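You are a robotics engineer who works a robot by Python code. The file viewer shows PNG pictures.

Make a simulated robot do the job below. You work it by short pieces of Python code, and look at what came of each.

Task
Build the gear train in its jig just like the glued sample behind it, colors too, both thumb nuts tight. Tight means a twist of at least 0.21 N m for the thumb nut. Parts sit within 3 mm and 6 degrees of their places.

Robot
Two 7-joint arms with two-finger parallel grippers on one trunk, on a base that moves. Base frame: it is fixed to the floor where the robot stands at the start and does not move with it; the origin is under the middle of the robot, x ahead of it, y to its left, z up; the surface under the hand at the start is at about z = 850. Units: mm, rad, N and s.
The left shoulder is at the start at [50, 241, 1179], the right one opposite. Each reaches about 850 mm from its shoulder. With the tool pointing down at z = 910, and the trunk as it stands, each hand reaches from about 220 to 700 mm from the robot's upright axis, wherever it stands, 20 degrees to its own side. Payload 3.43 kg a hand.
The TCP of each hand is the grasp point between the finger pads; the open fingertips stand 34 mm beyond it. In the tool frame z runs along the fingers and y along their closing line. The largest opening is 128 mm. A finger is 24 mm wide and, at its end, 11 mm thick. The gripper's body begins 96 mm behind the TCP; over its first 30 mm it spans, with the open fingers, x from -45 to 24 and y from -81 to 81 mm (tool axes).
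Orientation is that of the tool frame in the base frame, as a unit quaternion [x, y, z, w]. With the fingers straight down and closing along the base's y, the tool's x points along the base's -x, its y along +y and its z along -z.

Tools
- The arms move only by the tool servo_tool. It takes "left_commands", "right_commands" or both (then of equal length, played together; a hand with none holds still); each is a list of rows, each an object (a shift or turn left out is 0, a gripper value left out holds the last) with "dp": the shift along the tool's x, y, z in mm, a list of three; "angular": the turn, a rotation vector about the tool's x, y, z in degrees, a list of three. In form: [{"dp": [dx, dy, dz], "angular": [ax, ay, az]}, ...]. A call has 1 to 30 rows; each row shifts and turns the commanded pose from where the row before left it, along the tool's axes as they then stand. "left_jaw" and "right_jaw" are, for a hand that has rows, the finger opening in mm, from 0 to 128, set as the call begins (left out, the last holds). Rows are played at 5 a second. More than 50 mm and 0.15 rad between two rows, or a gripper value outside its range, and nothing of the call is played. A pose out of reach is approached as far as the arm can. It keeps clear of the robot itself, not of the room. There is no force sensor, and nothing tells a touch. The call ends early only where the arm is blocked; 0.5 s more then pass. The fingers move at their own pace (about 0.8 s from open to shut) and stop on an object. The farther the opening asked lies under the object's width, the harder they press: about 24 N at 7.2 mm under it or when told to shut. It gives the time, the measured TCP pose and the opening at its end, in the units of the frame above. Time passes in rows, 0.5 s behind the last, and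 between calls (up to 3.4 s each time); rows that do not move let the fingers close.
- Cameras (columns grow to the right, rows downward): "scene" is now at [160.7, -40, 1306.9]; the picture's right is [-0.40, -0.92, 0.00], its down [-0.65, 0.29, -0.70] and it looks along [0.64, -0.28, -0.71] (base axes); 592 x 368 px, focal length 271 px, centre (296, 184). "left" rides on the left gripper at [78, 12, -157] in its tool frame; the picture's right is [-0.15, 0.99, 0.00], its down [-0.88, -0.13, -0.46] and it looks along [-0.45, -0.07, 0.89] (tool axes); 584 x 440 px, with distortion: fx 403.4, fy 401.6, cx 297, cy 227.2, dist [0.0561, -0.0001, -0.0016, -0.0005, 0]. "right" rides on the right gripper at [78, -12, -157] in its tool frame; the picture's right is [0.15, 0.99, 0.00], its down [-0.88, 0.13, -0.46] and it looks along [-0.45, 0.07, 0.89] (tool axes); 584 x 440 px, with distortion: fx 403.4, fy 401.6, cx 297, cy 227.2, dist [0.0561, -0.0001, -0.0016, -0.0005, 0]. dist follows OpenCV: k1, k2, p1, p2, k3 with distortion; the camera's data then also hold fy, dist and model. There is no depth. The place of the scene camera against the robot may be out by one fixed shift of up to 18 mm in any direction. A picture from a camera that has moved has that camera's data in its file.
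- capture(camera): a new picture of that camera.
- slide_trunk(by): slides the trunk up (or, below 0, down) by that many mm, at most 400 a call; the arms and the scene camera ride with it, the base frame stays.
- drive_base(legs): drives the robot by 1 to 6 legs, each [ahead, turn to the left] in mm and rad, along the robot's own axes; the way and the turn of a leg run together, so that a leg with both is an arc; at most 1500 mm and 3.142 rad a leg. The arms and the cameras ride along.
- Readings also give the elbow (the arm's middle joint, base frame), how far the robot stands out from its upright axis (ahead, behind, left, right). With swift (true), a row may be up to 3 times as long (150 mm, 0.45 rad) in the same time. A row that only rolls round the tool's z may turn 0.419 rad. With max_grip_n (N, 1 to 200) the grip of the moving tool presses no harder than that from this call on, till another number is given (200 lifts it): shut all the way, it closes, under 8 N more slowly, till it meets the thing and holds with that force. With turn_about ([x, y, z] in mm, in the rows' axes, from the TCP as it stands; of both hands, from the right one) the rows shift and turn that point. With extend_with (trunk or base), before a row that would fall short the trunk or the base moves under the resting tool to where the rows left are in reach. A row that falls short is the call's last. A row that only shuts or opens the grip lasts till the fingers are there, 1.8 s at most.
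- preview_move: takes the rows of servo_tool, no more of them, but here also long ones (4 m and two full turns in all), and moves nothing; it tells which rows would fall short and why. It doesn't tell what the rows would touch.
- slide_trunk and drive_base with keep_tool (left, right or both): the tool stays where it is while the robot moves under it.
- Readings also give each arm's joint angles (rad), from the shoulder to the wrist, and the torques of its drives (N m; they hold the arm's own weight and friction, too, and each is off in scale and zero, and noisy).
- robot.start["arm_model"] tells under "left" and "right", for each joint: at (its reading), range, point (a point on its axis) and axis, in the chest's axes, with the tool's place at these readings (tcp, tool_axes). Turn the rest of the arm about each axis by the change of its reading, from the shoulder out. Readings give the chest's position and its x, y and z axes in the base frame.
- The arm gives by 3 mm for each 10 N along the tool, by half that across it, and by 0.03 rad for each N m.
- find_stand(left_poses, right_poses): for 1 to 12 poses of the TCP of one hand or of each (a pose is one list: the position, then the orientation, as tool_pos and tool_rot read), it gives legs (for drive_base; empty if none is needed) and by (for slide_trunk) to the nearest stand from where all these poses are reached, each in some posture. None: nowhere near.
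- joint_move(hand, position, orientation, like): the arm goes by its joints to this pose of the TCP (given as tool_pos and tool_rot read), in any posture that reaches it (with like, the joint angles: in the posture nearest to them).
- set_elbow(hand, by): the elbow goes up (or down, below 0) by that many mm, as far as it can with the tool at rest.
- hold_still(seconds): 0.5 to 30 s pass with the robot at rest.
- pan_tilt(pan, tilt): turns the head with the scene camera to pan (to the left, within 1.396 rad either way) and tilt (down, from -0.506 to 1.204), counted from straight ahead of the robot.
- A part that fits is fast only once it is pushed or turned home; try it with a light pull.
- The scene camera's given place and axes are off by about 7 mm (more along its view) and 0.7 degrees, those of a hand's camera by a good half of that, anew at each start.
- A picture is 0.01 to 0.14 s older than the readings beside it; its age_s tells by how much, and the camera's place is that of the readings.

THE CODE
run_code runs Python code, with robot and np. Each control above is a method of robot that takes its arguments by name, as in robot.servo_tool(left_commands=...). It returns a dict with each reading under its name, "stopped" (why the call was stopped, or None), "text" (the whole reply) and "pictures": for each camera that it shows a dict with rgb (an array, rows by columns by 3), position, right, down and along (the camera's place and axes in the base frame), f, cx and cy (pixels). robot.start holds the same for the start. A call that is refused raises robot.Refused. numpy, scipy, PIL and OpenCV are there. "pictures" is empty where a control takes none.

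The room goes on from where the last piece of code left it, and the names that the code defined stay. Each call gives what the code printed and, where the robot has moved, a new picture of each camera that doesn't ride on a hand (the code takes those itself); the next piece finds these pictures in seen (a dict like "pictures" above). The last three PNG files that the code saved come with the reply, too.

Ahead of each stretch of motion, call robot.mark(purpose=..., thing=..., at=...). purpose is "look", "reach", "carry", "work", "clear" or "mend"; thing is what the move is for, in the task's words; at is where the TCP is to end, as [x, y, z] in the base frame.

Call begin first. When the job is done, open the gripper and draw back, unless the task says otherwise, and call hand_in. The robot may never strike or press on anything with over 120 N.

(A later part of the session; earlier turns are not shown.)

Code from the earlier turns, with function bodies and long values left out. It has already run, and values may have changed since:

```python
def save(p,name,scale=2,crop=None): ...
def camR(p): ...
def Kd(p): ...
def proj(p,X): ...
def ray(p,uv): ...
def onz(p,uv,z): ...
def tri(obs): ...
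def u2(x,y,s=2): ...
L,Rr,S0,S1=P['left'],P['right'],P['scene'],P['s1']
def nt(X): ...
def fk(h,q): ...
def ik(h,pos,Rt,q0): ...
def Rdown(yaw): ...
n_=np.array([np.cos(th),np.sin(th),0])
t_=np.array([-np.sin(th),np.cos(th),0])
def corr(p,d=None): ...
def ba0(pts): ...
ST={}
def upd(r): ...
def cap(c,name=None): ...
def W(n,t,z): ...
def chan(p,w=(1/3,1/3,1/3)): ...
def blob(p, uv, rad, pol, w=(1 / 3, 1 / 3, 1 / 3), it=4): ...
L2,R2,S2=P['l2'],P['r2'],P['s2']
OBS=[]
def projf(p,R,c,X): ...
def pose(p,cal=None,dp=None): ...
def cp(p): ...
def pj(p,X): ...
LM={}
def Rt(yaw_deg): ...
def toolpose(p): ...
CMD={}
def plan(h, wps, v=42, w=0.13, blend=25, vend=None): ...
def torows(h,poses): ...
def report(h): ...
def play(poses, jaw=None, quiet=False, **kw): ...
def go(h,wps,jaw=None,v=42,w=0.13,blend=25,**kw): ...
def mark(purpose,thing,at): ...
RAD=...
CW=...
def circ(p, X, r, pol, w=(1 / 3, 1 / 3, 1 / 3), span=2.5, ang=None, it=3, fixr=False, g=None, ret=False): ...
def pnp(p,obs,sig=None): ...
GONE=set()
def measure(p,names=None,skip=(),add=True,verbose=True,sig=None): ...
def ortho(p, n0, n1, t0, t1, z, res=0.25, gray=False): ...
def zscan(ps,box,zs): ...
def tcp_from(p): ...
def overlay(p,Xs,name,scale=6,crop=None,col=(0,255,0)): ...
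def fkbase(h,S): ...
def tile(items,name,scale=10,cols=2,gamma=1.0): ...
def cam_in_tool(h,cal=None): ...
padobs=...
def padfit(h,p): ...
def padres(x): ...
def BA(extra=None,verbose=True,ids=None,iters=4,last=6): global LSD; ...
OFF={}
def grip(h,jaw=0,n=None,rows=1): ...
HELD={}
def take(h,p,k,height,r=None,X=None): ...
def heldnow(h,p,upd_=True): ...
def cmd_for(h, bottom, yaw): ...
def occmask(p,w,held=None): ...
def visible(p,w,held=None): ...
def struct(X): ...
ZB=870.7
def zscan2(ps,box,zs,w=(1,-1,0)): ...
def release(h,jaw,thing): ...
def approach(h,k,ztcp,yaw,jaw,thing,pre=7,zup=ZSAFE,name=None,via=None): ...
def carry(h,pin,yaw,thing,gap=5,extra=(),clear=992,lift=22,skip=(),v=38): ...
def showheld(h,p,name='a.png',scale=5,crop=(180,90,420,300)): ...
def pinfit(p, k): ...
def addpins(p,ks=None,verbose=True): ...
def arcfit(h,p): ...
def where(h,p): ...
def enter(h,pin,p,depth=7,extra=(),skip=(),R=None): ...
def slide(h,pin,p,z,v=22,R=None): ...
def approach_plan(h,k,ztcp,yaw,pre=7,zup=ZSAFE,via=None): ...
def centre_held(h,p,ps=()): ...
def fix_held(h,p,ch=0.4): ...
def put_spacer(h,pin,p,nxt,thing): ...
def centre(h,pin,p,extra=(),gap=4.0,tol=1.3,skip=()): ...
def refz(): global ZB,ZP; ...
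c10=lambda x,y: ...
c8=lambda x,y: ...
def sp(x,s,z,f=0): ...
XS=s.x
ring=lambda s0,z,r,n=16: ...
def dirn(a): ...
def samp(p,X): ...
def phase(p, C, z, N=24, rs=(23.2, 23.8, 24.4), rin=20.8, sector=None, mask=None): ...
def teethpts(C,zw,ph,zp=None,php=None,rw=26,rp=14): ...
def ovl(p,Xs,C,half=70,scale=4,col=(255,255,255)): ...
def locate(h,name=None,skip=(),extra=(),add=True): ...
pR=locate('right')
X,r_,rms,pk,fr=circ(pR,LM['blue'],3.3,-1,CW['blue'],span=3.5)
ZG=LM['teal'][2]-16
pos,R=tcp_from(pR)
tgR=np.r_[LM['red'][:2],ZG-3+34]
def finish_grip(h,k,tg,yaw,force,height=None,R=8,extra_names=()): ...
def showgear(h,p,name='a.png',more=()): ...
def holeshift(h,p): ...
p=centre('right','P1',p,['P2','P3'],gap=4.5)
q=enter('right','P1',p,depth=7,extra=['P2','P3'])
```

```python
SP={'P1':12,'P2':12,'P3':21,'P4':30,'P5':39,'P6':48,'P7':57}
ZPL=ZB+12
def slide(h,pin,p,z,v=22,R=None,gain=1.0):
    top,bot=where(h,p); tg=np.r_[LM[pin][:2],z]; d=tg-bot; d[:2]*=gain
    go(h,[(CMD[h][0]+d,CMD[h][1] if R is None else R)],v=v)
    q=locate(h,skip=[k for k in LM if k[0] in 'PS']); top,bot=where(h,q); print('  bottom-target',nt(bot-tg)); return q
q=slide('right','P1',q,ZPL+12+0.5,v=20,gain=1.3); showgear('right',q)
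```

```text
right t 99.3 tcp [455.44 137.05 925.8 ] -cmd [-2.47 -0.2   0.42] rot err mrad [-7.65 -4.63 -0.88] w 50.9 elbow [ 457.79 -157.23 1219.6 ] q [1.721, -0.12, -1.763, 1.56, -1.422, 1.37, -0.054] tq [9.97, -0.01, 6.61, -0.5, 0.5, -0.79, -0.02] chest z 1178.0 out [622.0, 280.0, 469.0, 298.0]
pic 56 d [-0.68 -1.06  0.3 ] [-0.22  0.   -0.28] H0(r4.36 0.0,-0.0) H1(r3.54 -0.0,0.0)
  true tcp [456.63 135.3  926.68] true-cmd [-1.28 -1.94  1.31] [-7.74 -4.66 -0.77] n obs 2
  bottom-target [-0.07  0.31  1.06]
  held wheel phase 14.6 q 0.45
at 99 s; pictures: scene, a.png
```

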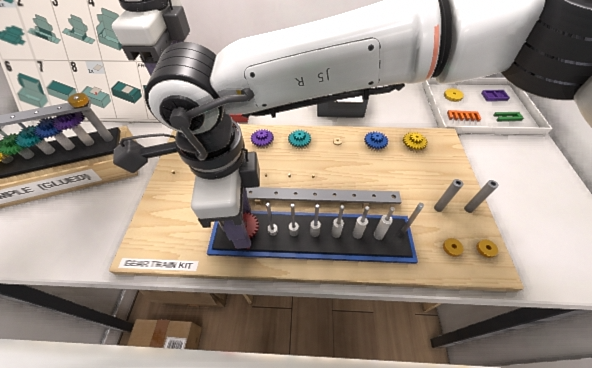

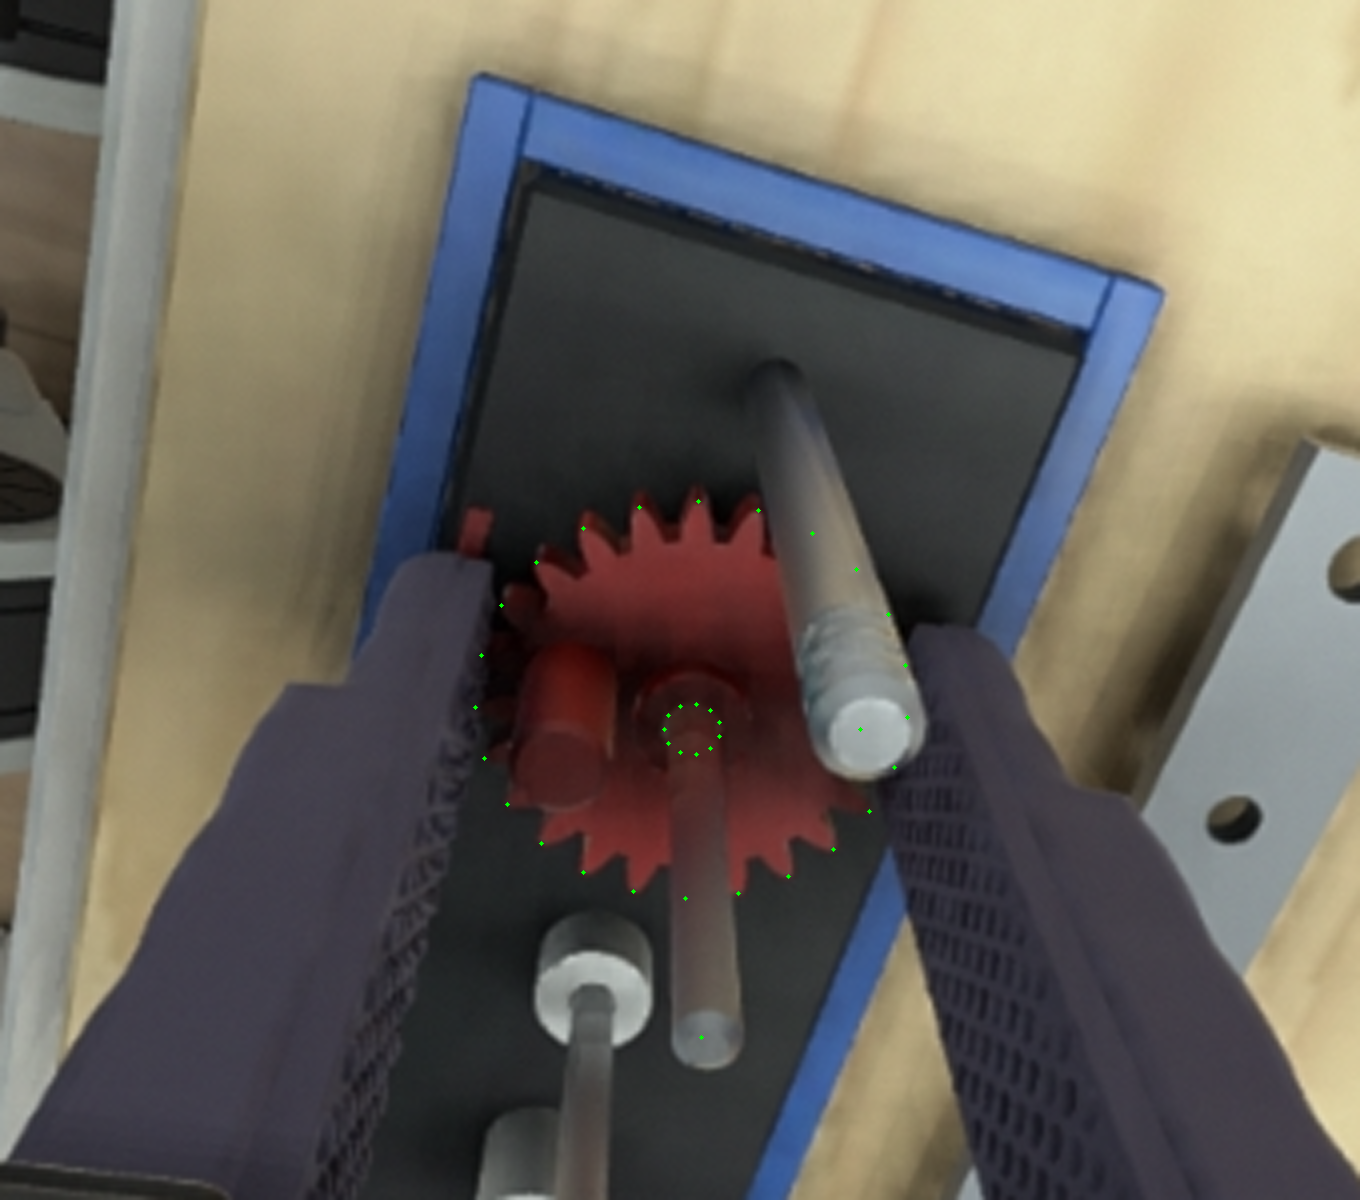

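```python
release('right',66,'red gear on pin 1')
q=locate('right',skip=[k for k in LM if k[0] in 'PS'],add=False); print('red phase',phase(q,LM['P1'],ZPL+18,mask=occmask(q,66)))
ZT=ZG-3+34
OFF['right']=(W(0.5,0.5,0.5),OFF['right'][1]); OFF['left']=(W(-0.5,-1,1.5),OFF['left'][1])
tgR,pr=approach_plan('right','yellow',ZT,-90,pre=9,zup=1028)
tgL=np.r_[LM['orange'][:2],ZT]; c=tgL-OFF['left'][0]+[0,0,8]
pl=[tuple(CMD['left'])]*6+plan('left',[(c+[0,0,40],Rt(-90)),(c,Rt(-90))],v=30,blend=25)
print(len(pl),len(pr))
mark('reach','orange gear',tgL)
play({'left':pl,'right':pr},{'left':66,'right':66})
pR=locate('right'); print(nt(tgR)); save(pR,'right.png',2)
pL=locate('left'); print(nt(tgL)); save(pL,'left.png',2)
```

```text
right t 100.0 tcp [457.68 136.62 924.5 ] -cmd [-0.23 -0.63 -0.88] rot err mrad [-5.08  3.2   1.94] w 65.8 elbow [ 459.35 -156.83 1222.1 ] q [1.716, -0.12, -1.763, 1.553, -1.417, 1.372, -0.063] tq [11.54, 1.14, 6.5, -1.03, 0.05, 0.08, -0.02] chest z 1177.8 out [622.0, 280.0, 469.0, 297.0]
pic 57 d [-1.27 -1.58 -0.33] [-0.25  0.27 -0.31] H0(r4.35 -0.0,0.0)
  true tcp [457.09 135.41 924.52] true-cmd [-0.83 -1.84 -0.86] [-5.96  4.04  1.05] n obs 1
red phase (np.float64(14.629559178577214), np.float64(0.36681041066775694))
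12 16
left t 103.6 tcp [687.95 217.85 914.6 ] -cmd [ 1.33 -0.23 -0.98] rot err mrad [ 1.18  1.62 -1.25] w 66.3 elbow [ 444.67  392.84 1164.4 ] q [1.524, 0.468, -1.585, 1.147, 1.546, -1.524, -0.89] tq [13.38, 1.07, 7.02, 0.51, -0.07, -0.03, 0.03] chest z 1179.8 out [646.0, 280.0, 426.0, 451.0]
right t 103.6 tcp [ 687.16 -202.67  914.9 ] -cmd [ 1.2   0.27 -2.68] rot err mrad [1.18 1.62 0.37] w 65.8 elbow [ 430.77 -355.27 1186.2 ] q [1.614, 0.543, -1.751, 1.162, -1.473, 1.443, -0.963] tq [15.25, -0.22, 6.18, -0.39, -0.04, -0.05, 0.05] chest z 1179.8 out [646.0, 280.0, 426.0, 451.0]
pic 58 d [-1.28  0.03 -0.12] [ 0.    0.11 -0.  ] yellow(r3.28 -0.0,-0.0)
  true tcp [ 685.68 -203.81  916.3 ] true-cmd [-0.28 -0.86 -1.28] [-0.59  2.57 -0.78] n obs 1
[ 686.46 -202.44  909.08]
pic 59 d [ 0.69  1.15 -0.02] [ 0.07  0.29 -0.11] H0(r4.41 -0.0,0.0) H1(r3.55 0.0,-0.0) orange(r3.32 0.0,-0.0)
  true tcp [686.72 216.84 915.65] true-cmd [ 0.1  -1.24  0.08] [ 1.82  1.32 -0.21] n obs 3
[686.12 217.08 909.08]
at 104 s; pictures: scene, right.png, left.png
```

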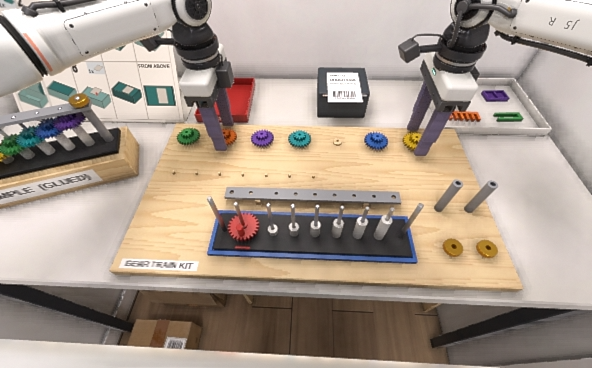

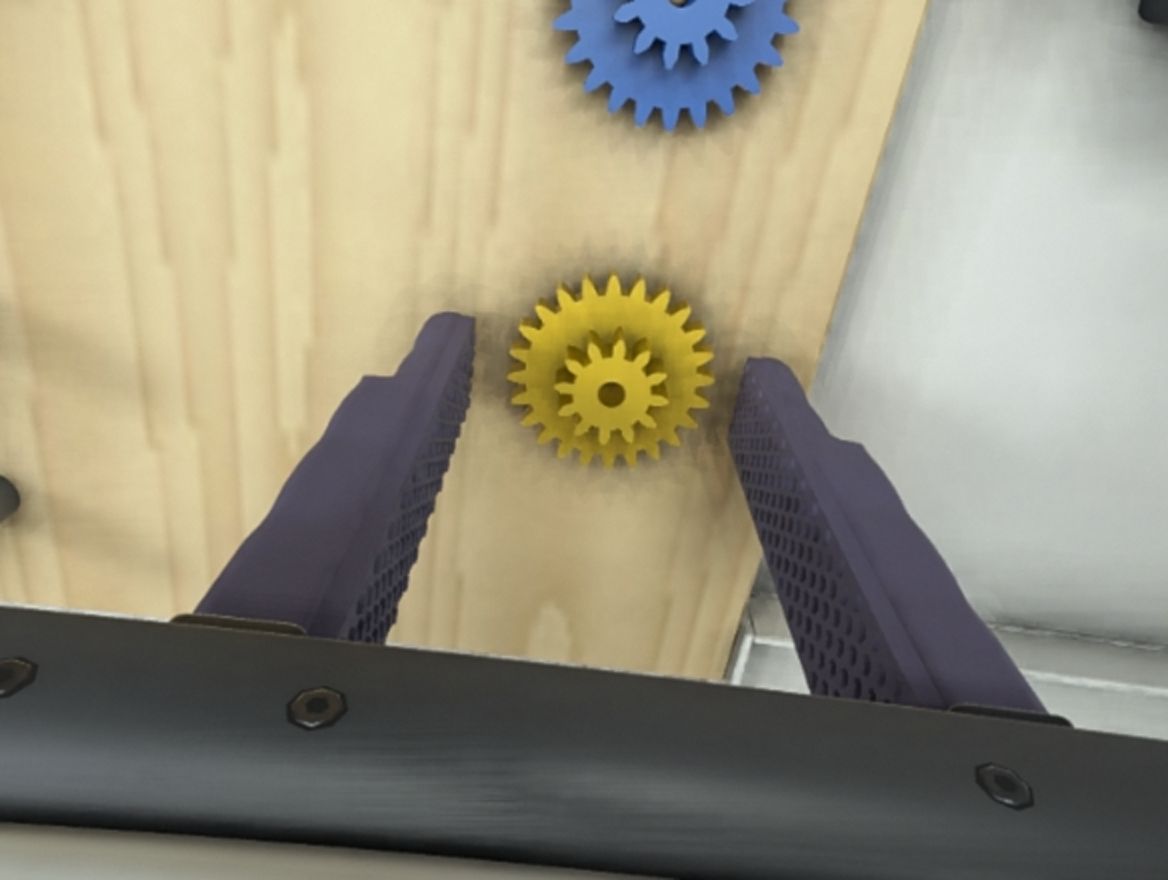

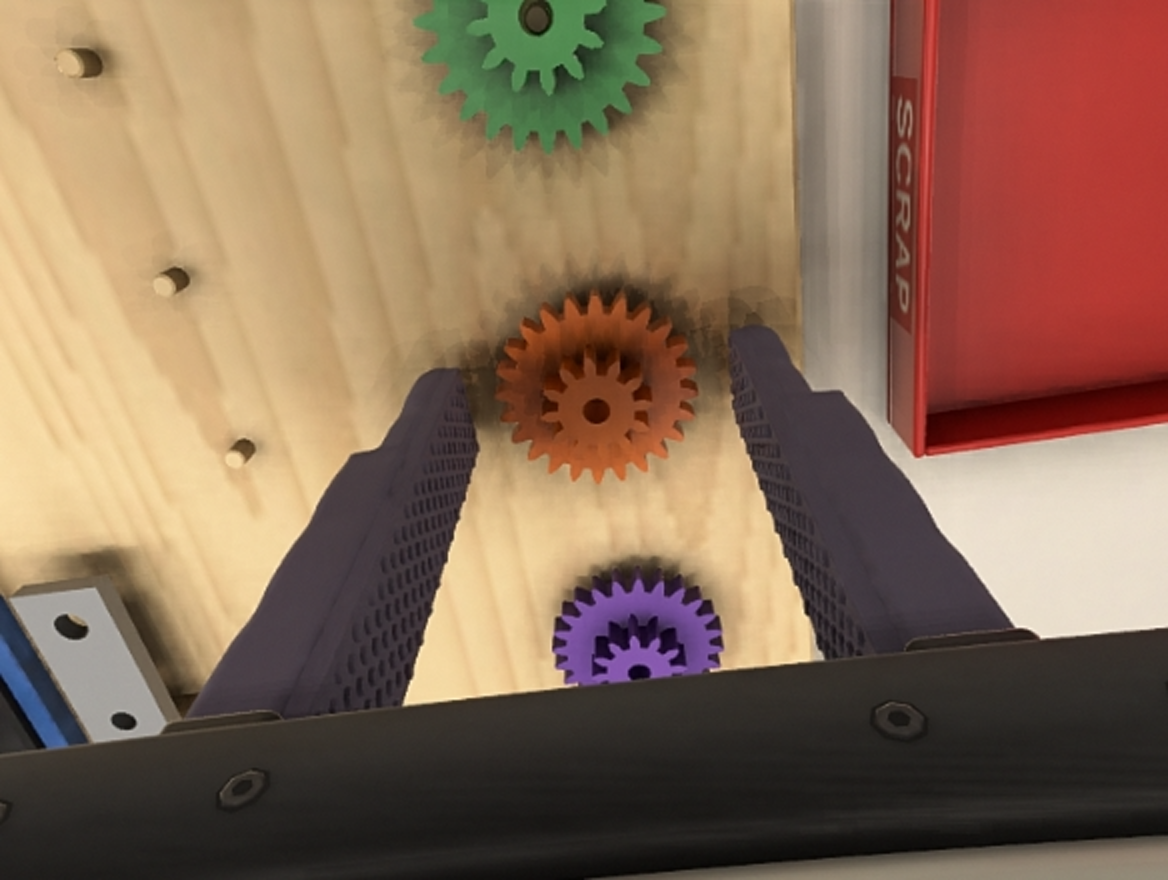

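```python
p=finish_grip('left','orange',tgL,-90,15,height=16,R=26); assert 49<ST['left_width']<53
ph=showgear('left',p,'b.png')
yaw=-90+(7.9-ph); print(yaw)
OFF['left']=(W(-1.2,0,0.8),OFF['left'][1])
p,bot=carry('left','P2',yaw,'orange gear to pin 2',gap=7,clear=996,extra=['P3'])
print('red',phase(p,LM['P1'],ZPL+18,mask=occmask(p,p['w'],HELD['left'])))
showgear('left',p)
```

```text
left t 104.5 tcp [687.38 217.98 907.8 ] -cmd [ 1.37 -0.35 -1.2 ] rot err mrad [ 1.18  1.62 -1.25] w 66.3 elbow [ 442.09  394.   1162.  ] q [1.513, 0.469, -1.587, 1.15, 1.541, -1.513, -0.888] tq [13.17, 1.36, 7.13, 0.53, -0.1, 0.01, 0.0] chest z 1179.8 out [646.0, 280.0, 426.0, 452.0]
left t 105.6 tcp [686.15 217.9  909.2 ] -cmd [ 0.14 -0.43  0.2 ] rot err mrad [ 1.18  1.62 -1.25] w 50.7 elbow [ 442.09  394.   1162.  ] q [1.515, 0.471, -1.587, 1.15, 1.539, -1.515, -0.888] tq [13.62, 1.79, 7.12, 0.67, -0.06, -0.08, 0.0] chest z 1179.8 out [646.0, 280.0, 427.0, 452.0]
pic 60 d [-0.59  0.54  0.8 ] [-0.46  1.55  1.88] H0(r4.37 0.0,0.1) orange(r3.33 -0.0,-0.1)
  true tcp [686.02 217.12 910.21] true-cmd [ 0.   -1.21  1.21] [ 0.68  1.35 -1.59] n obs 2
  hole r 3.33 rms 0.10 pk 42 fr 1.00
  held orange [-0.09  0.12 16.14] moved [ 0.   -0.04  0.  ]
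  held wheel phase 7.6 q 0.54
-89.74587127385792
left t 108.4 tcp [ 459.89   85.81 1007.7 ] -cmd [ 2.27 -1.09 -0.46] rot err mrad [2.34 3.24 3.14] w 50.7 elbow [ 442.1   383.59 1221.2 ] q [1.712, 0.447, -1.496, 2.009, 1.749, -1.642, 0.01] tq [9.54, 1.82, 7.53, -0.43, -0.07, -0.02, -0.05] chest z 1178.3 out [646.0, 280.0, 413.0, 452.0]
pic 61 d [-0.2  -0.33 -0.38] [-0.    0.2  -0.39] H1(r3.61 0.0,0.0) H2(r3.58 -0.0,-0.0) H3(r3.56 -0.0,-0.0)
  true tcp [ 459.24   85.2  1008.37] true-cmd [ 1.62 -1.71  0.21] [5.07 3.84 3.71] n obs 3
  held shift in tool [-0.05 -0.03 -0.  ] r 3.31 rms 0.11 pk 40 fr 1.00
  bottom-pin [ 2.69 -1.54  6.41]
red (np.float64(14.822549726120275), np.float64(0.6492413514847252))
  held wheel phase 8.1 q 0.56
at 108 s; pictures: scene, b.png, a.png
```

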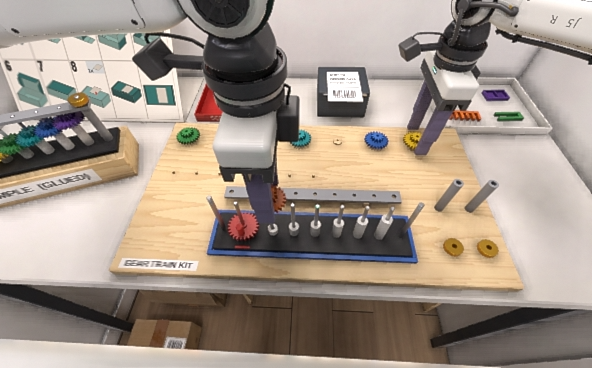

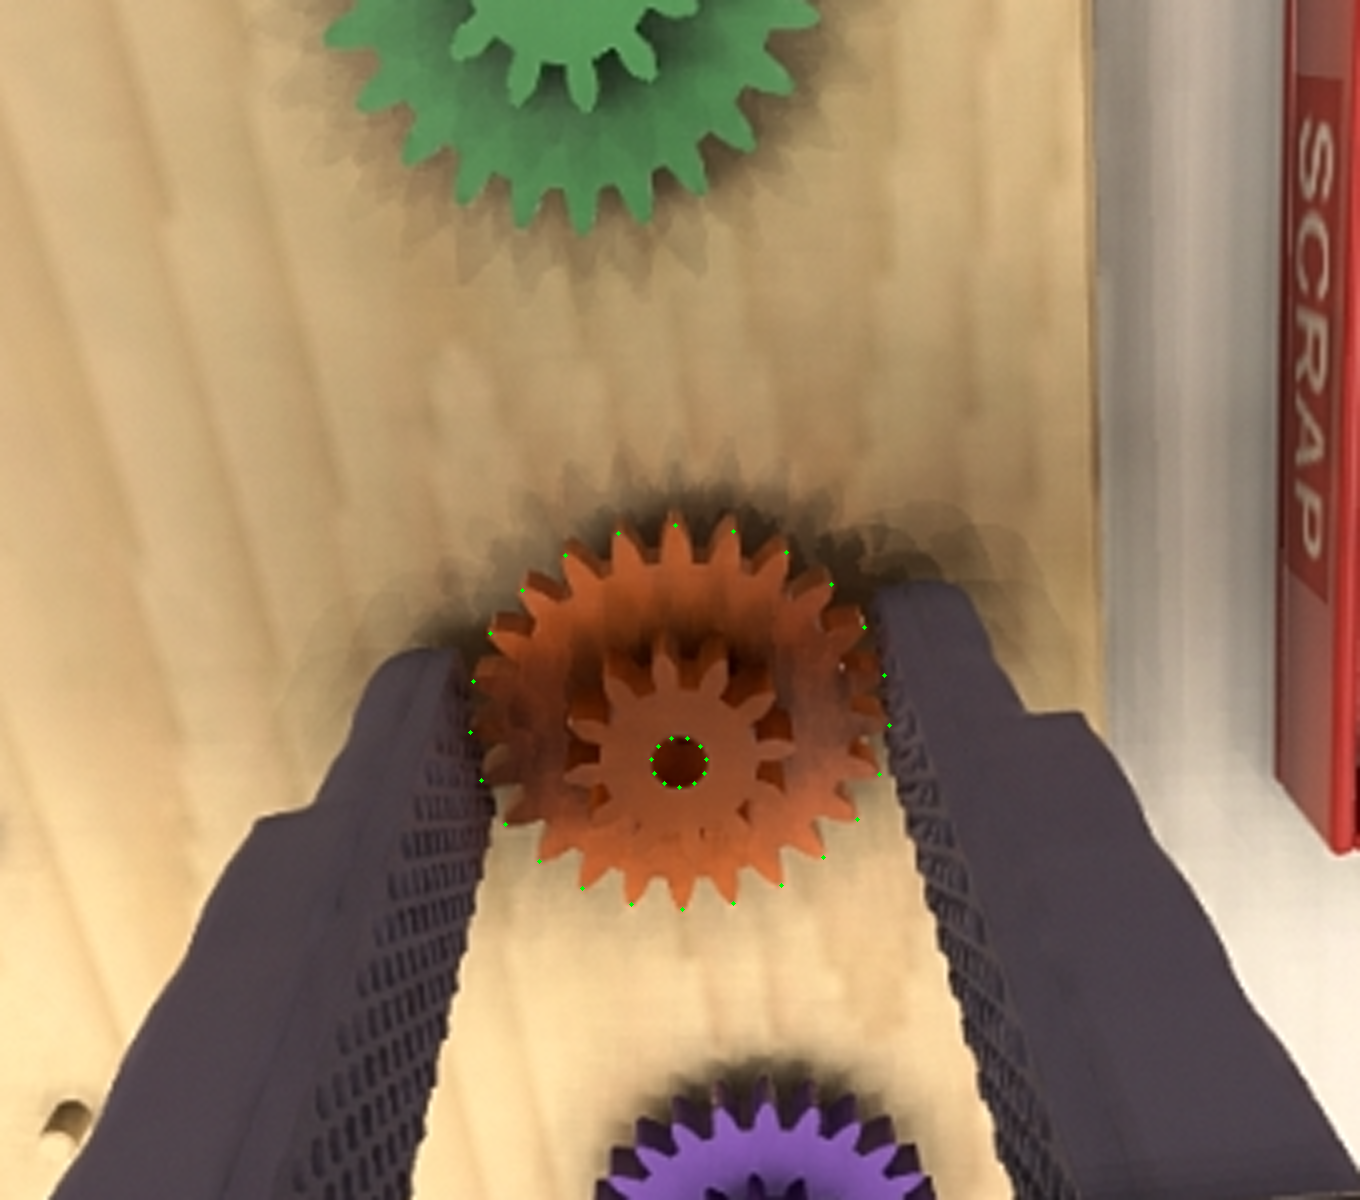

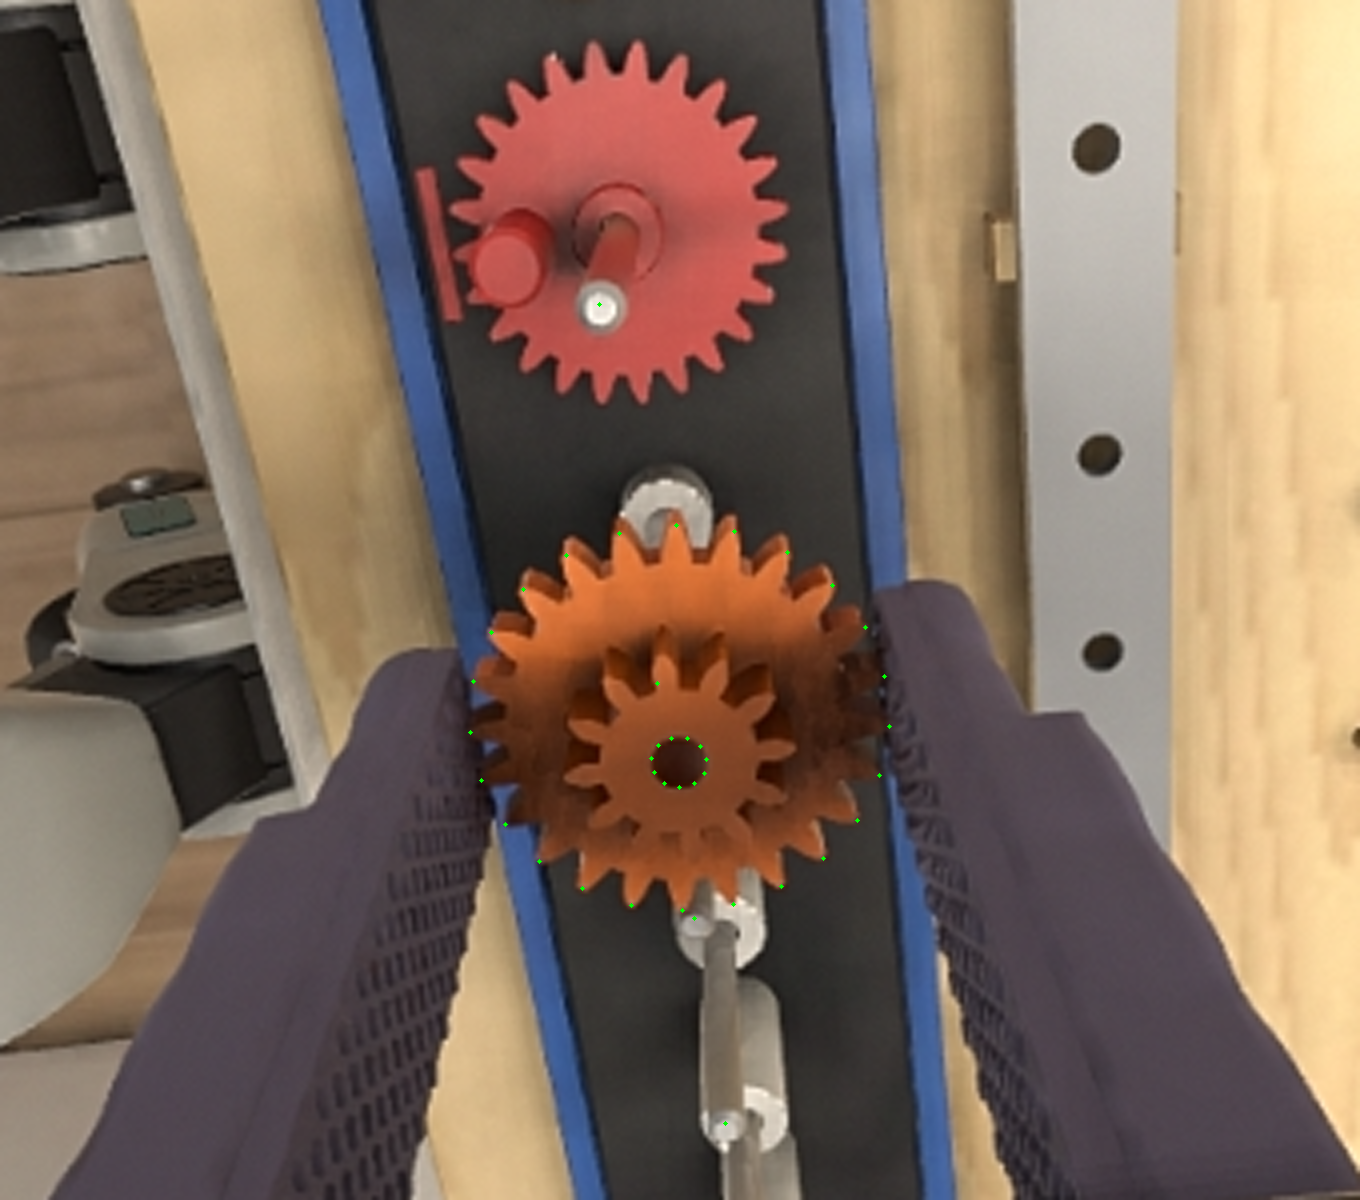

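```python
_pinfit=pinfit
def pinfit(p,k):
    R,c=pose(p); v=(LM[k]-c)[:2]; tilt=np.degrees(np.arctan2(np.linalg.norm(v),c[2]-LM[k][2]))
    if k[0]=='P' and tilt<24:
        X,r_,rms,pk,fr=circ(p,LM[k]+[0,0,1.5],1.65,1,span=1.0,w=(0.2,0.3,0.5))
        if abs(r_-1.65)<0.25 and rms<0.33 and fr>0.85: return X-[0,0,1.5],RAD[k],rms,pk,fr
    return _pinfit(p,k)
print(addpins(p,['P1'])); 
mark('carry','orange gear onto pin 2',np.r_[LM['P2'][:2],ZPL+12+32])
CMDyaw=yaw-0.3
def centre(h,pin,p,extra=(),gap=4.0,tol=1.3,skip=(),R=None):
    for i in range(2):
        top,bot=where(h,p); d=LM[pin]+[0,0,gap]-bot
        if np.linalg.norm(d[:2])<tol: break
        d[:2]*=0.8
        go(h,[(CMD[h][0]+d,CMD[h][1] if R is None else R)]); p=locate(h,extra=extra,skip=skip); print('  bottom-pin',nt(where(h,p)[1]-LM[pin]))
    return p
p=centre('left','P2',p,['P4'],gap=4.5,R=Rt(CMDyaw))
q=enter('left','P2',p,depth=8,extra=['P3','P4']); s,fr=holeshift('left',q); showgear('left',q,'b.png')
assert abs(where('left',q)[1][2]-LM['P2'][2]+8)<2.2 and np.linalg.norm(s)<0.6
q=slide('left','P2',q,ZPL+18+3,v=20); print('red',phase(q,LM['P1'],ZPL+18,mask=occmask(q,q['w'],HELD['left']))); showgear('left',q)
```

```text
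61 P1 [ 0.22 -0.33] r 2.92 rms 0.12 pk 75 fr 1.00 True
[[61, 'P1', array([279.83,  96.3 ]), 0.25]]
left t 108.9 tcp [ 458.33   88.04 1006.4 ] -cmd [ 2.86 -0.1   0.16] rot err mrad [ 3.97  2.06 -1.62] w 50.7 elbow [ 443.84  387.31 1220.2 ] q [1.71, 0.45, -1.496, 2.018, 1.745, -1.642, 0.009] tq [9.44, 1.94, 7.68, -0.28, -0.06, -0.01, -0.04] chest z 1178.3 out [645.0, 280.0, 414.0, 452.0]
pic 62 d [-0.37  0.06  0.78] [-0.18 -0.06 -0.11] H1(r3.57 -0.0,-0.1) H2(r3.56 0.0,-0.0) H3(r3.56 -0.0,0.1)
   pins [('P1', [-0.2, -0.1])]
  true tcp [ 456.97   86.31 1007.53] true-cmd [ 1.5  -1.83  1.29] [ 3.27  1.86 -0.64] n obs 4
  bottom-pin [ 0.48 -0.49  5.58]
left t 110.4 tcp [456.12  88.37 992.9 ] -cmd [ 1.13 -0.26  0.23] rot err mrad [-0.73 -4.41 -1.62] w 50.7 elbow [ 443.16  389.4  1212.8 ] q [1.688, 0.457, -1.513, 2.042, 1.707, -1.62, 0.023] tq [8.18, 0.91, 6.2, 0.91, 0.82, -0.23, 0.02] chest z 1178.3 out [646.0, 280.0, 416.0, 452.0]
pic 63 d [ 0.66 -0.21  0.06] [-0.07 -0.29  0.04] H1(r3.59 -0.0,0.0) H2(r3.56 0.0,0.0) H3(r3.55 -0.0,-0.0)
   pins [('P1', [-0.2, -0.1])]
  true tcp [455.71  86.64 994.66] true-cmd [ 0.72 -1.99  1.99] [-1.25 -7.22 -0.41] n obs 4
  bottom-pin [-0.48 -0.31 -7.3 ]
  hole shift [-0.06  0.05  0.  ] r 3.33 fr 1.00
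  held wheel phase 7.5 q 0.55
left t 111.9 tcp [457.95  87.92 935.1 ] -cmd [ 2.48 -1.02  0.9 ] rot err mrad [ 0.44 -2.79 -1.62] w 50.7 elbow [ 443.61  390.92 1182.1 ] q [1.58, 0.461, -1.602, 2.056, 1.56, -1.541, 0.026] tq [8.41, 1.34, 5.79, 0.96, 0.54, -0.52, -0.01] chest z 1178.3 out [646.0, 280.0, 416.0, 452.0]
pic 64 d [-0.28 -0.   -0.66] [ 0.31  0.25 -0.75] H1(r3.62 0.1,0.0) H2(r3.61 -0.1,-0.1)
  true tcp [455.91  86.66 936.  ] true-cmd [ 0.45 -2.28  1.8 ] [ 0.2  -4.26  1.37] n obs 2
  bottom-target [-0.37 -0.24 -0.2 ]
red (np.float64(0.14917661680364855), np.float64(0.5726563554704833))
  held wheel phase 7.8 q 0.56
at 112 s; pictures: scene, b.png, a.png
```

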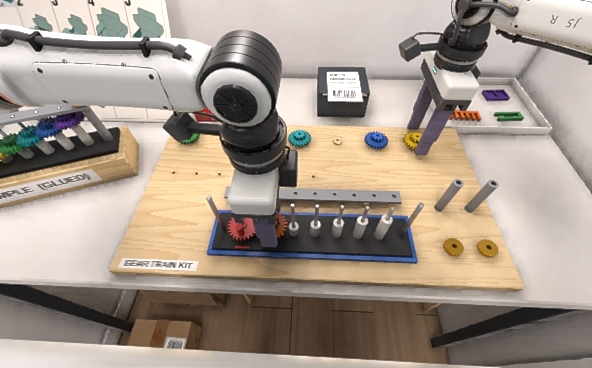

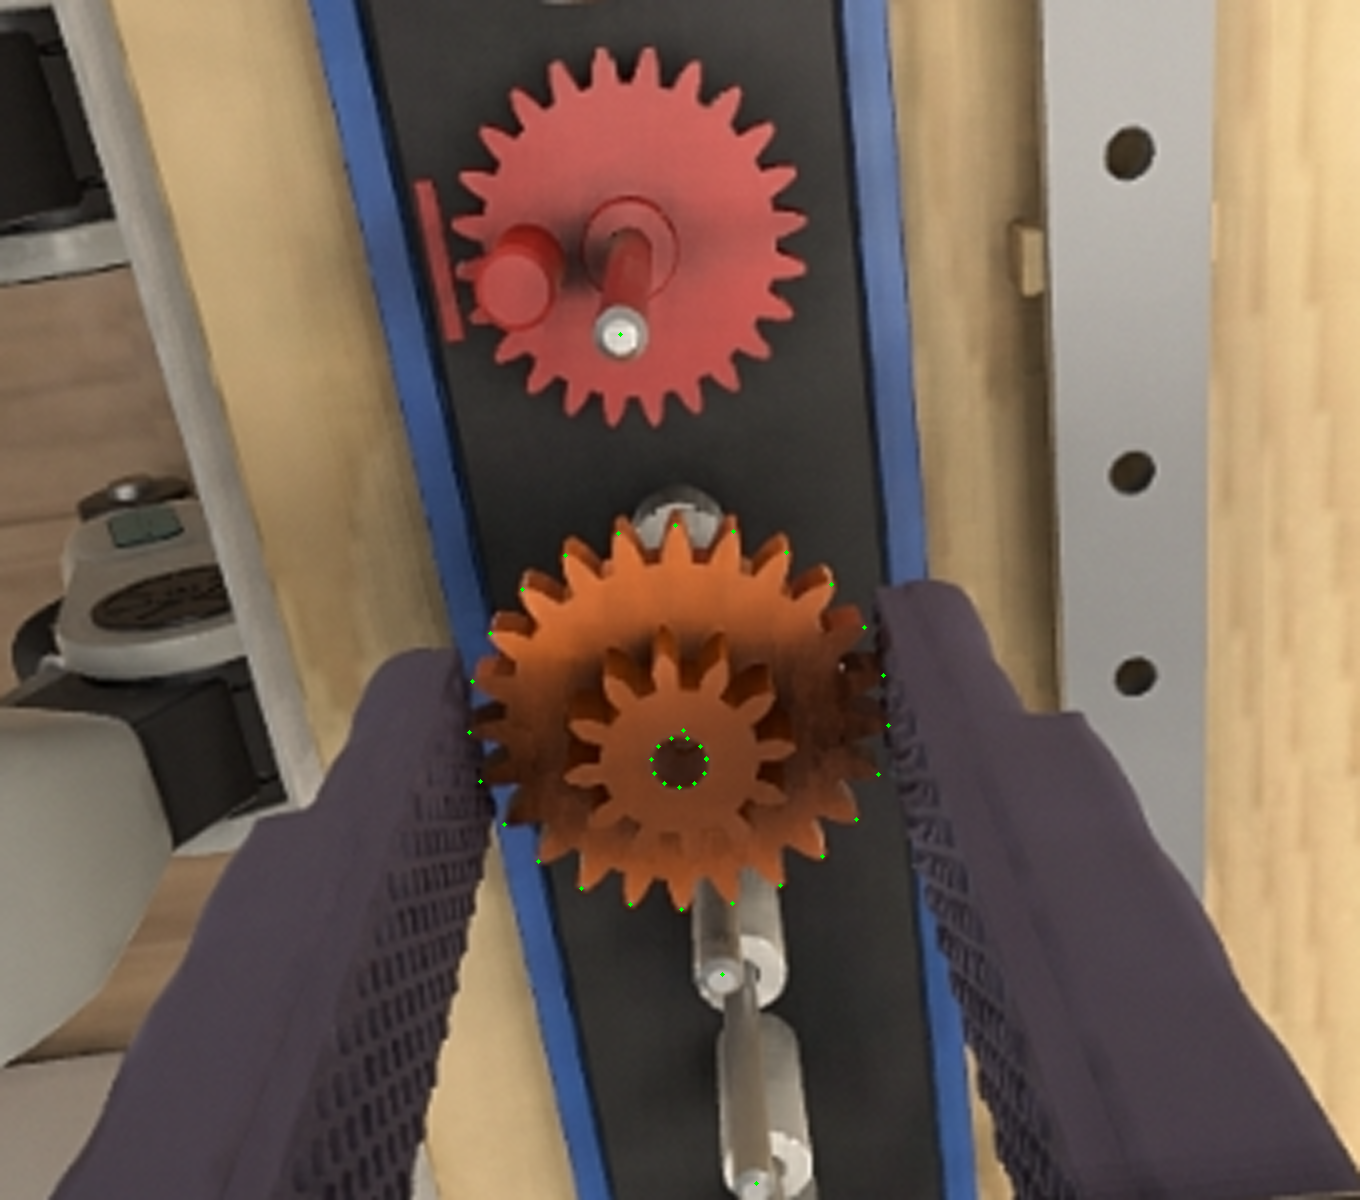

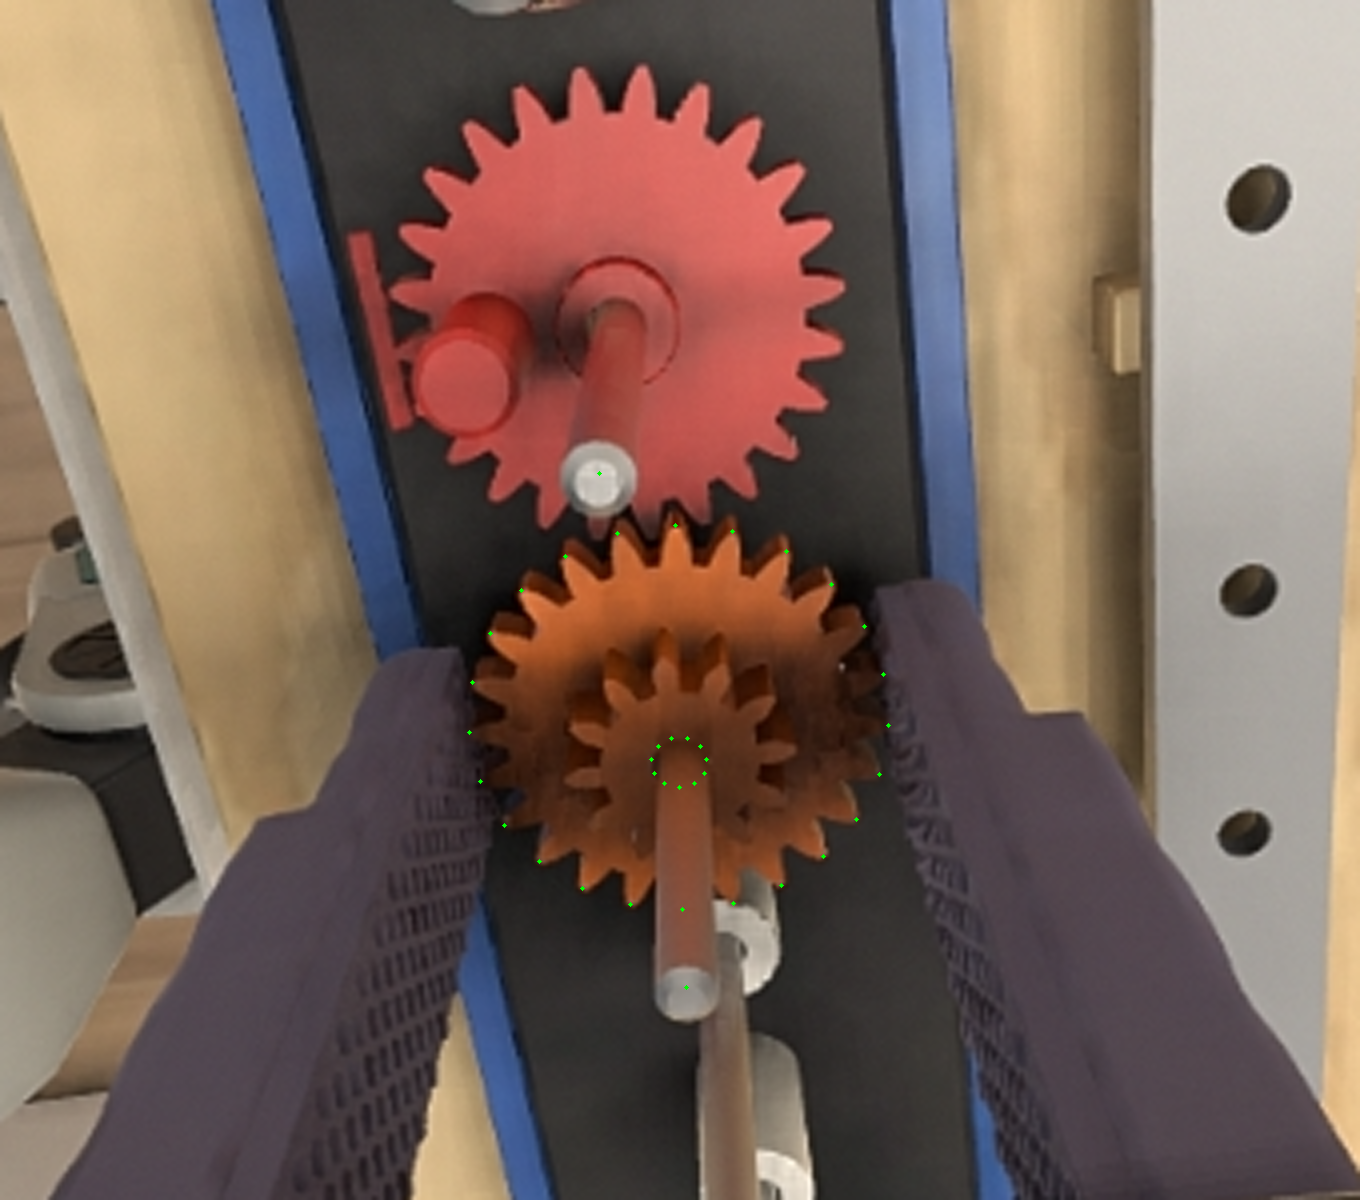

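```python
q=slide('left','P2',q,ZPL+12+0.4,v=4,gain=2.0); print('red',phase(q,LM['P1'],ZPL+18,mask=occmask(q,q['w'],HELD['left']))); showgear('left',q)
```

```text
left t 112.8 tcp [457.79  88.71 926.2 ] -cmd [ 1.58 -0.72  0.41] rot err mrad [ 0.    0.   -1.62] w 50.7 elbow [ 445.32  386.63 1174.9 ] q [1.564, 0.461, -1.614, 2.051, 1.543, -1.532, 0.021] tq [8.57, 2.46, 5.83, 0.75, 0.13, -0.45, 0.02] chest z 1178.3 out [645.0, 280.0, 416.0, 452.0]
pic 65 d [0.38 0.79 0.53] [ 0.12 -0.21 -0.25] H1(r3.62 0.0,-0.0) H2(r3.60 -0.0,0.0) H3(r3.57 -0.0,0.0)
  true tcp [456.12  86.68 927.29] true-cmd [-0.1  -2.75  1.5 ] [ 0.17 -2.62 -0.5 ] n obs 3
  bottom-target [-0.22 -0.22 -0.3 ]
red (np.float64(14.976760861609346), np.float64(0.5833210014225428))
  held wheel phase 7.7 q 0.54
at 113 s; pictures: scene, a.png
```

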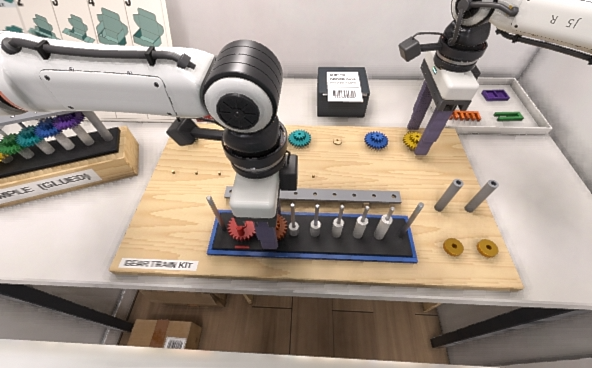

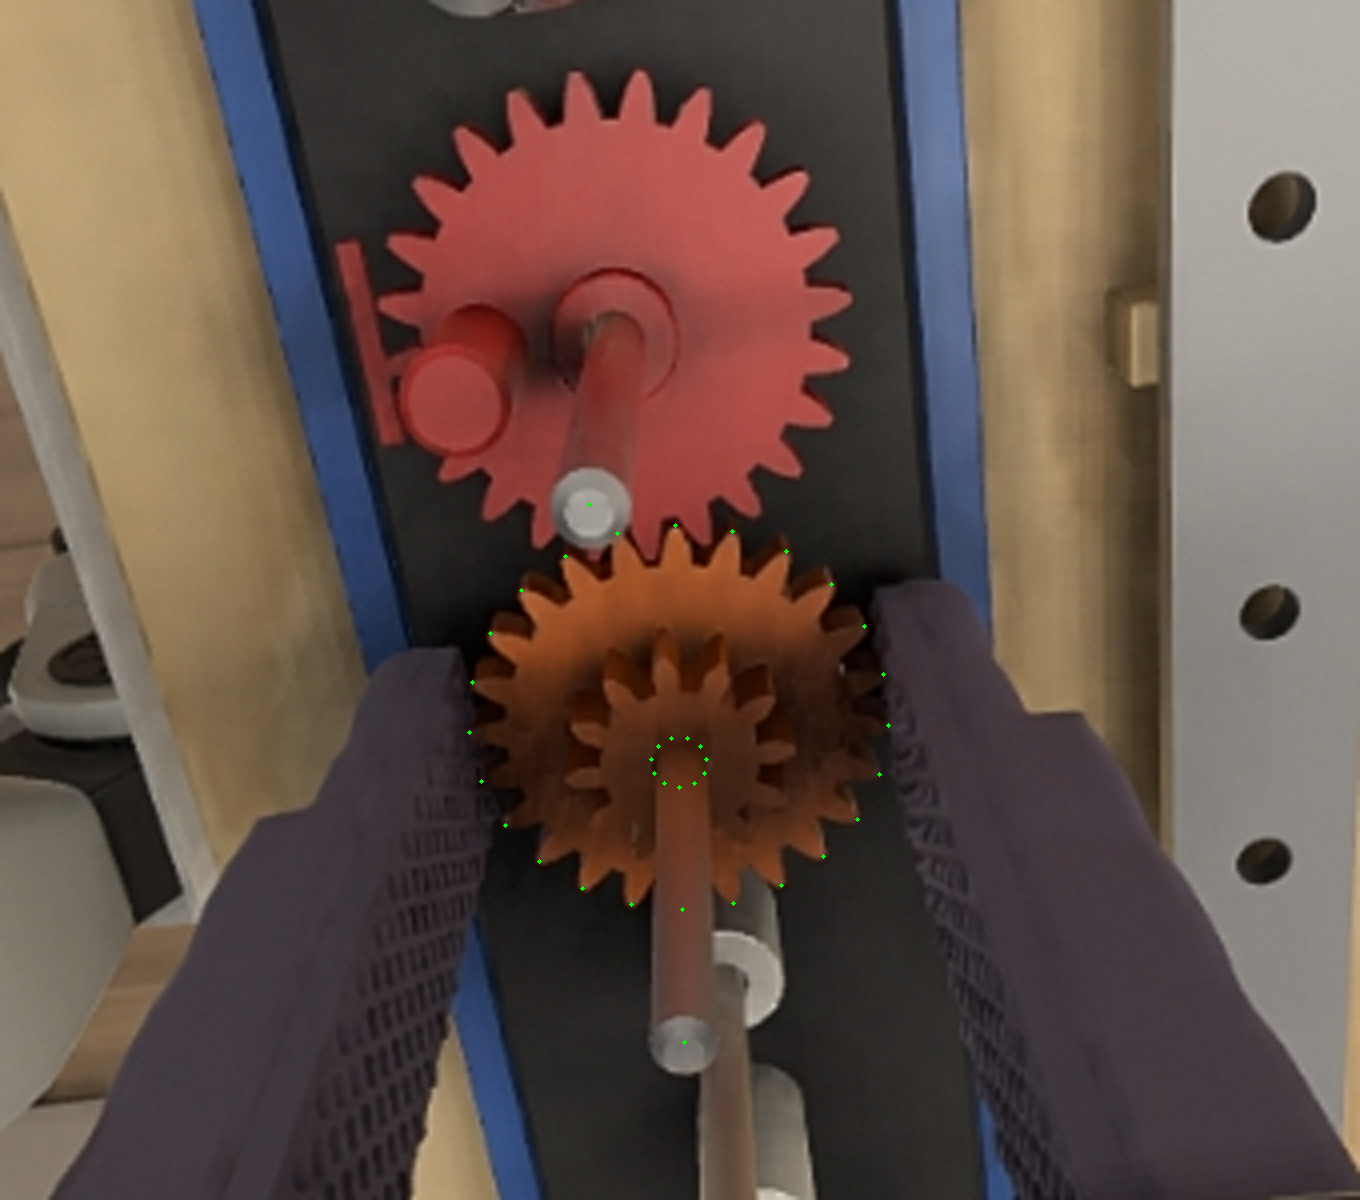

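```python
S0c,S1c,S2c=cp(S0),cp(S1),cp(S2)
br=tri([(S0c,u2(388,394,2.5)),(S2c,u2(913,482,2.5))]); tr=tri([(S0c,u2(329,90,2.5)),(S2c,u2(1031,205,2.5))])
print('bottom right',nt(br[0]),br[1],nt(onz(S0c,u2(388,394,2.5),851)),nt(onz(S2c,u2(913,482,2.5),851)))
print('top right',nt(tr[0]),tr[1])
print('bottom further left',nt(onz(S2c,u2(790,420,2.5),851)),nt(onz(S1c,u2(860,378,2.5),851)),nt(onz(S1c,u2(940,402,2.5),851)))
print('sample right nut',nt(sp(XS,300,101)),'left',nt(sp(XS,0,101)))
```

```text
bottom right [790.91 355.13 833.9 ] [array([ 0.7, -0.6]), array([-0.9,  0.2])] [765.84 344.28 851.  ] [774.2  344.78 851.  ]
top right [ 918.1   343.89 1112.53] [array([ 0., -0.]), array([-0.,  0.])]
bottom further left [776.56 520.49 851.  ] [750.65 454.29 851.  ] [769.98 353.19 851.  ]
sample right nut [ 629.51  431.79 1023.71] left [ 525.9   713.33 1023.71]
at 113 s; pictures: none, as the robot has not moved
```

```python
release('left',66,'orange gear on pin 2')
q=locate('left',skip=[k for k in LM if k[0] in 'PS'],add=False); D=occmask(q,66); print('orange',phase(q,LM['P2'],ZPL+18,mask=D),phase(q,LM['P2'],ZPL+28,12,(11.5,12.2,12.8),8))
pR=locate('right')
OFF['left']=(W(0,-2.5,0.5),OFF['left'][1])
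tgL,pl=approach_plan('left','green',ZT,-88.6,pre=9,zup=1030)
c=tgR-OFF['right'][0]
pr=[tuple(CMD['right'])]*(len(pl)-3)+plan('right',[(c,Rt(-90))],v=8)
mark('reach','yellow gear',tgR)
play({'left':pl,'right':pr},{'left':66,'right':66})
def close_on(h,k,force,height,R):
    grip(h,0,force); p=locate(h); GONE.add(k)
    X,r_,rms,pk,fr=circ(p,LM[k],RAD[k],-1,CW.get(k,(1/3,1/3,1/3))); print('  hole r %.2f rms %.2f pk %.0f fr %.2f'%(r_,rms,pk,fr))
    OBS[:]=[o for o in OBS if not(o[0]==p['id'] and o[1]==k)]
    take(h,p,k,height,X=X if fr>0.7 else LM[k]); HELD[h]['R']=R; HELD[h]['pic']=p
    return p
pR=locate('right'); e=tcp_from(pR)[0]-tgR; print(nt(e))
pL=locate('left'); print(nt(tgL)); save(pL,'left.png',2)
if abs(e@n_)<1.6 and abs(e@t_)<2.5 and abs(e[2])<2:
    p=close_on('right','yellow',15,16,26); ph=showgear('right',p)
```

```text
left t 113.5 tcp [457.04  88.78 925.3 ] -cmd [ 0.82 -0.65 -0.49] rot err mrad [-1.62  1.18 -1.62] w 65.8 elbow [ 444.16  388.26 1175.1 ] q [1.562, 0.464, -1.616, 2.054, 1.539, -1.531, 0.021] tq [10.02, 0.54, 7.49, 0.33, 0.01, -0.15, -0.01] chest z 1178.2 out [645.0, 280.0, 417.0, 452.0]
pic 66 d [1.15 0.49 0.2 ] [ 0.04 -0.22  0.22] H1(r3.62 -0.0,-0.0) H2(r3.59 0.0,-0.0)
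  true tcp [455.71  88.15 926.36] true-cmd [-0.5  -1.27  0.57] [ 0.59 -0.05 -1.5 ] n obs 2
orange (np.float64(7.751475988295973), np.float64(0.5075475614887317)) (np.float64(0.19552618315800055), np.float64(0.35572791736501547))
pic 67 d [-1.5  -0.26 -0.02] [-0.02  0.13 -0.01] yellow(r3.29 -0.0,0.0)
  true tcp [ 685.36 -203.64  916.82] true-cmd [-0.6  -0.69 -0.75] [0.57 1.09 1.28] n obs 1
left t 116.7 tcp [686.03 302.71 918.7 ] -cmd [-0.69 -1.06  1.12] rot err mrad [-0.48  2.79 -4.07] w 65.8 elbow [ 419.58  437.05 1166.7 ] q [1.534, 0.639, -1.578, 1.161, 1.557, -1.534, -1.025] tq [12.94, 1.28, 7.42, 0.68, -0.12, 0.02, 0.01] chest z 1176.0 out [646.0, 280.0, 470.0, 451.0]
right t 116.7 tcp [ 686.39 -200.3   908.4 ] -cmd [-0.67  1.45 -1.43] rot err mrad [1.18 1.62 0.37] w 65.8 elbow [ 432.93 -354.15 1186.1 ] q [1.625, 0.536, -1.784, 1.159, -1.452, 1.422, -0.965] tq [15.17, 0.07, 5.72, -0.83, -0.08, -0.04, 0.04] chest z 1176.0 out [646.0, 280.0, 470.0, 451.0]
pic 68 d [-1.12 -0.06 -0.07] [-0.    0.07 -0.01] yellow(r3.30 -0.0,-0.0)
  true tcp [ 686.01 -202.38  909.59] true-cmd [-1.05 -0.63 -0.23] [ 1.41  2.43 -0.67] n obs 1
[-0.45  0.06  0.52]
pic 69 d [-0.04  0.76 -0.34] [ 0.08  0.   -0.  ] green(r3.30 -0.0,-0.0)
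  true tcp [686.13 303.04 918.89] true-cmd [-0.59 -0.74  1.31] [-1.02  3.78 -4.18] n obs 1
[686.72 301.27 909.08]
right t 117.9 tcp [ 686.42 -200.39  908.4 ] -cmd [-0.64  1.36 -1.43] rot err mrad [1.18 1.62 0.37] w 50.5 elbow [ 432.93 -354.15 1186.1 ] q [1.625, 0.536, -1.784, 1.159, -1.452, 1.422, -0.965] tq [15.42, -0.28, 5.92, -0.83, -0.04, 0.02, -0.01] chest z 1176.0 out [646.0, 280.0, 470.0, 451.0]
pic 70 d [-0.3  -0.03 -0.01] [-0.    0.02 -0.  ] yellow(r3.30 -0.0,-0.0)
  true tcp [ 686.79 -202.41  909.57] true-cmd [-0.27 -0.66 -0.26] [ 1.31  1.93 -0.84] n obs 1
  hole r 3.30 rms 0.08 pk 53 fr 1.00
  held yellow [-0.06 -0.3  15.49] moved [0. 0. 0.]
  held wheel phase 7.3 q 0.60
at 118 s; pictures: scene, left.png, a.png
```

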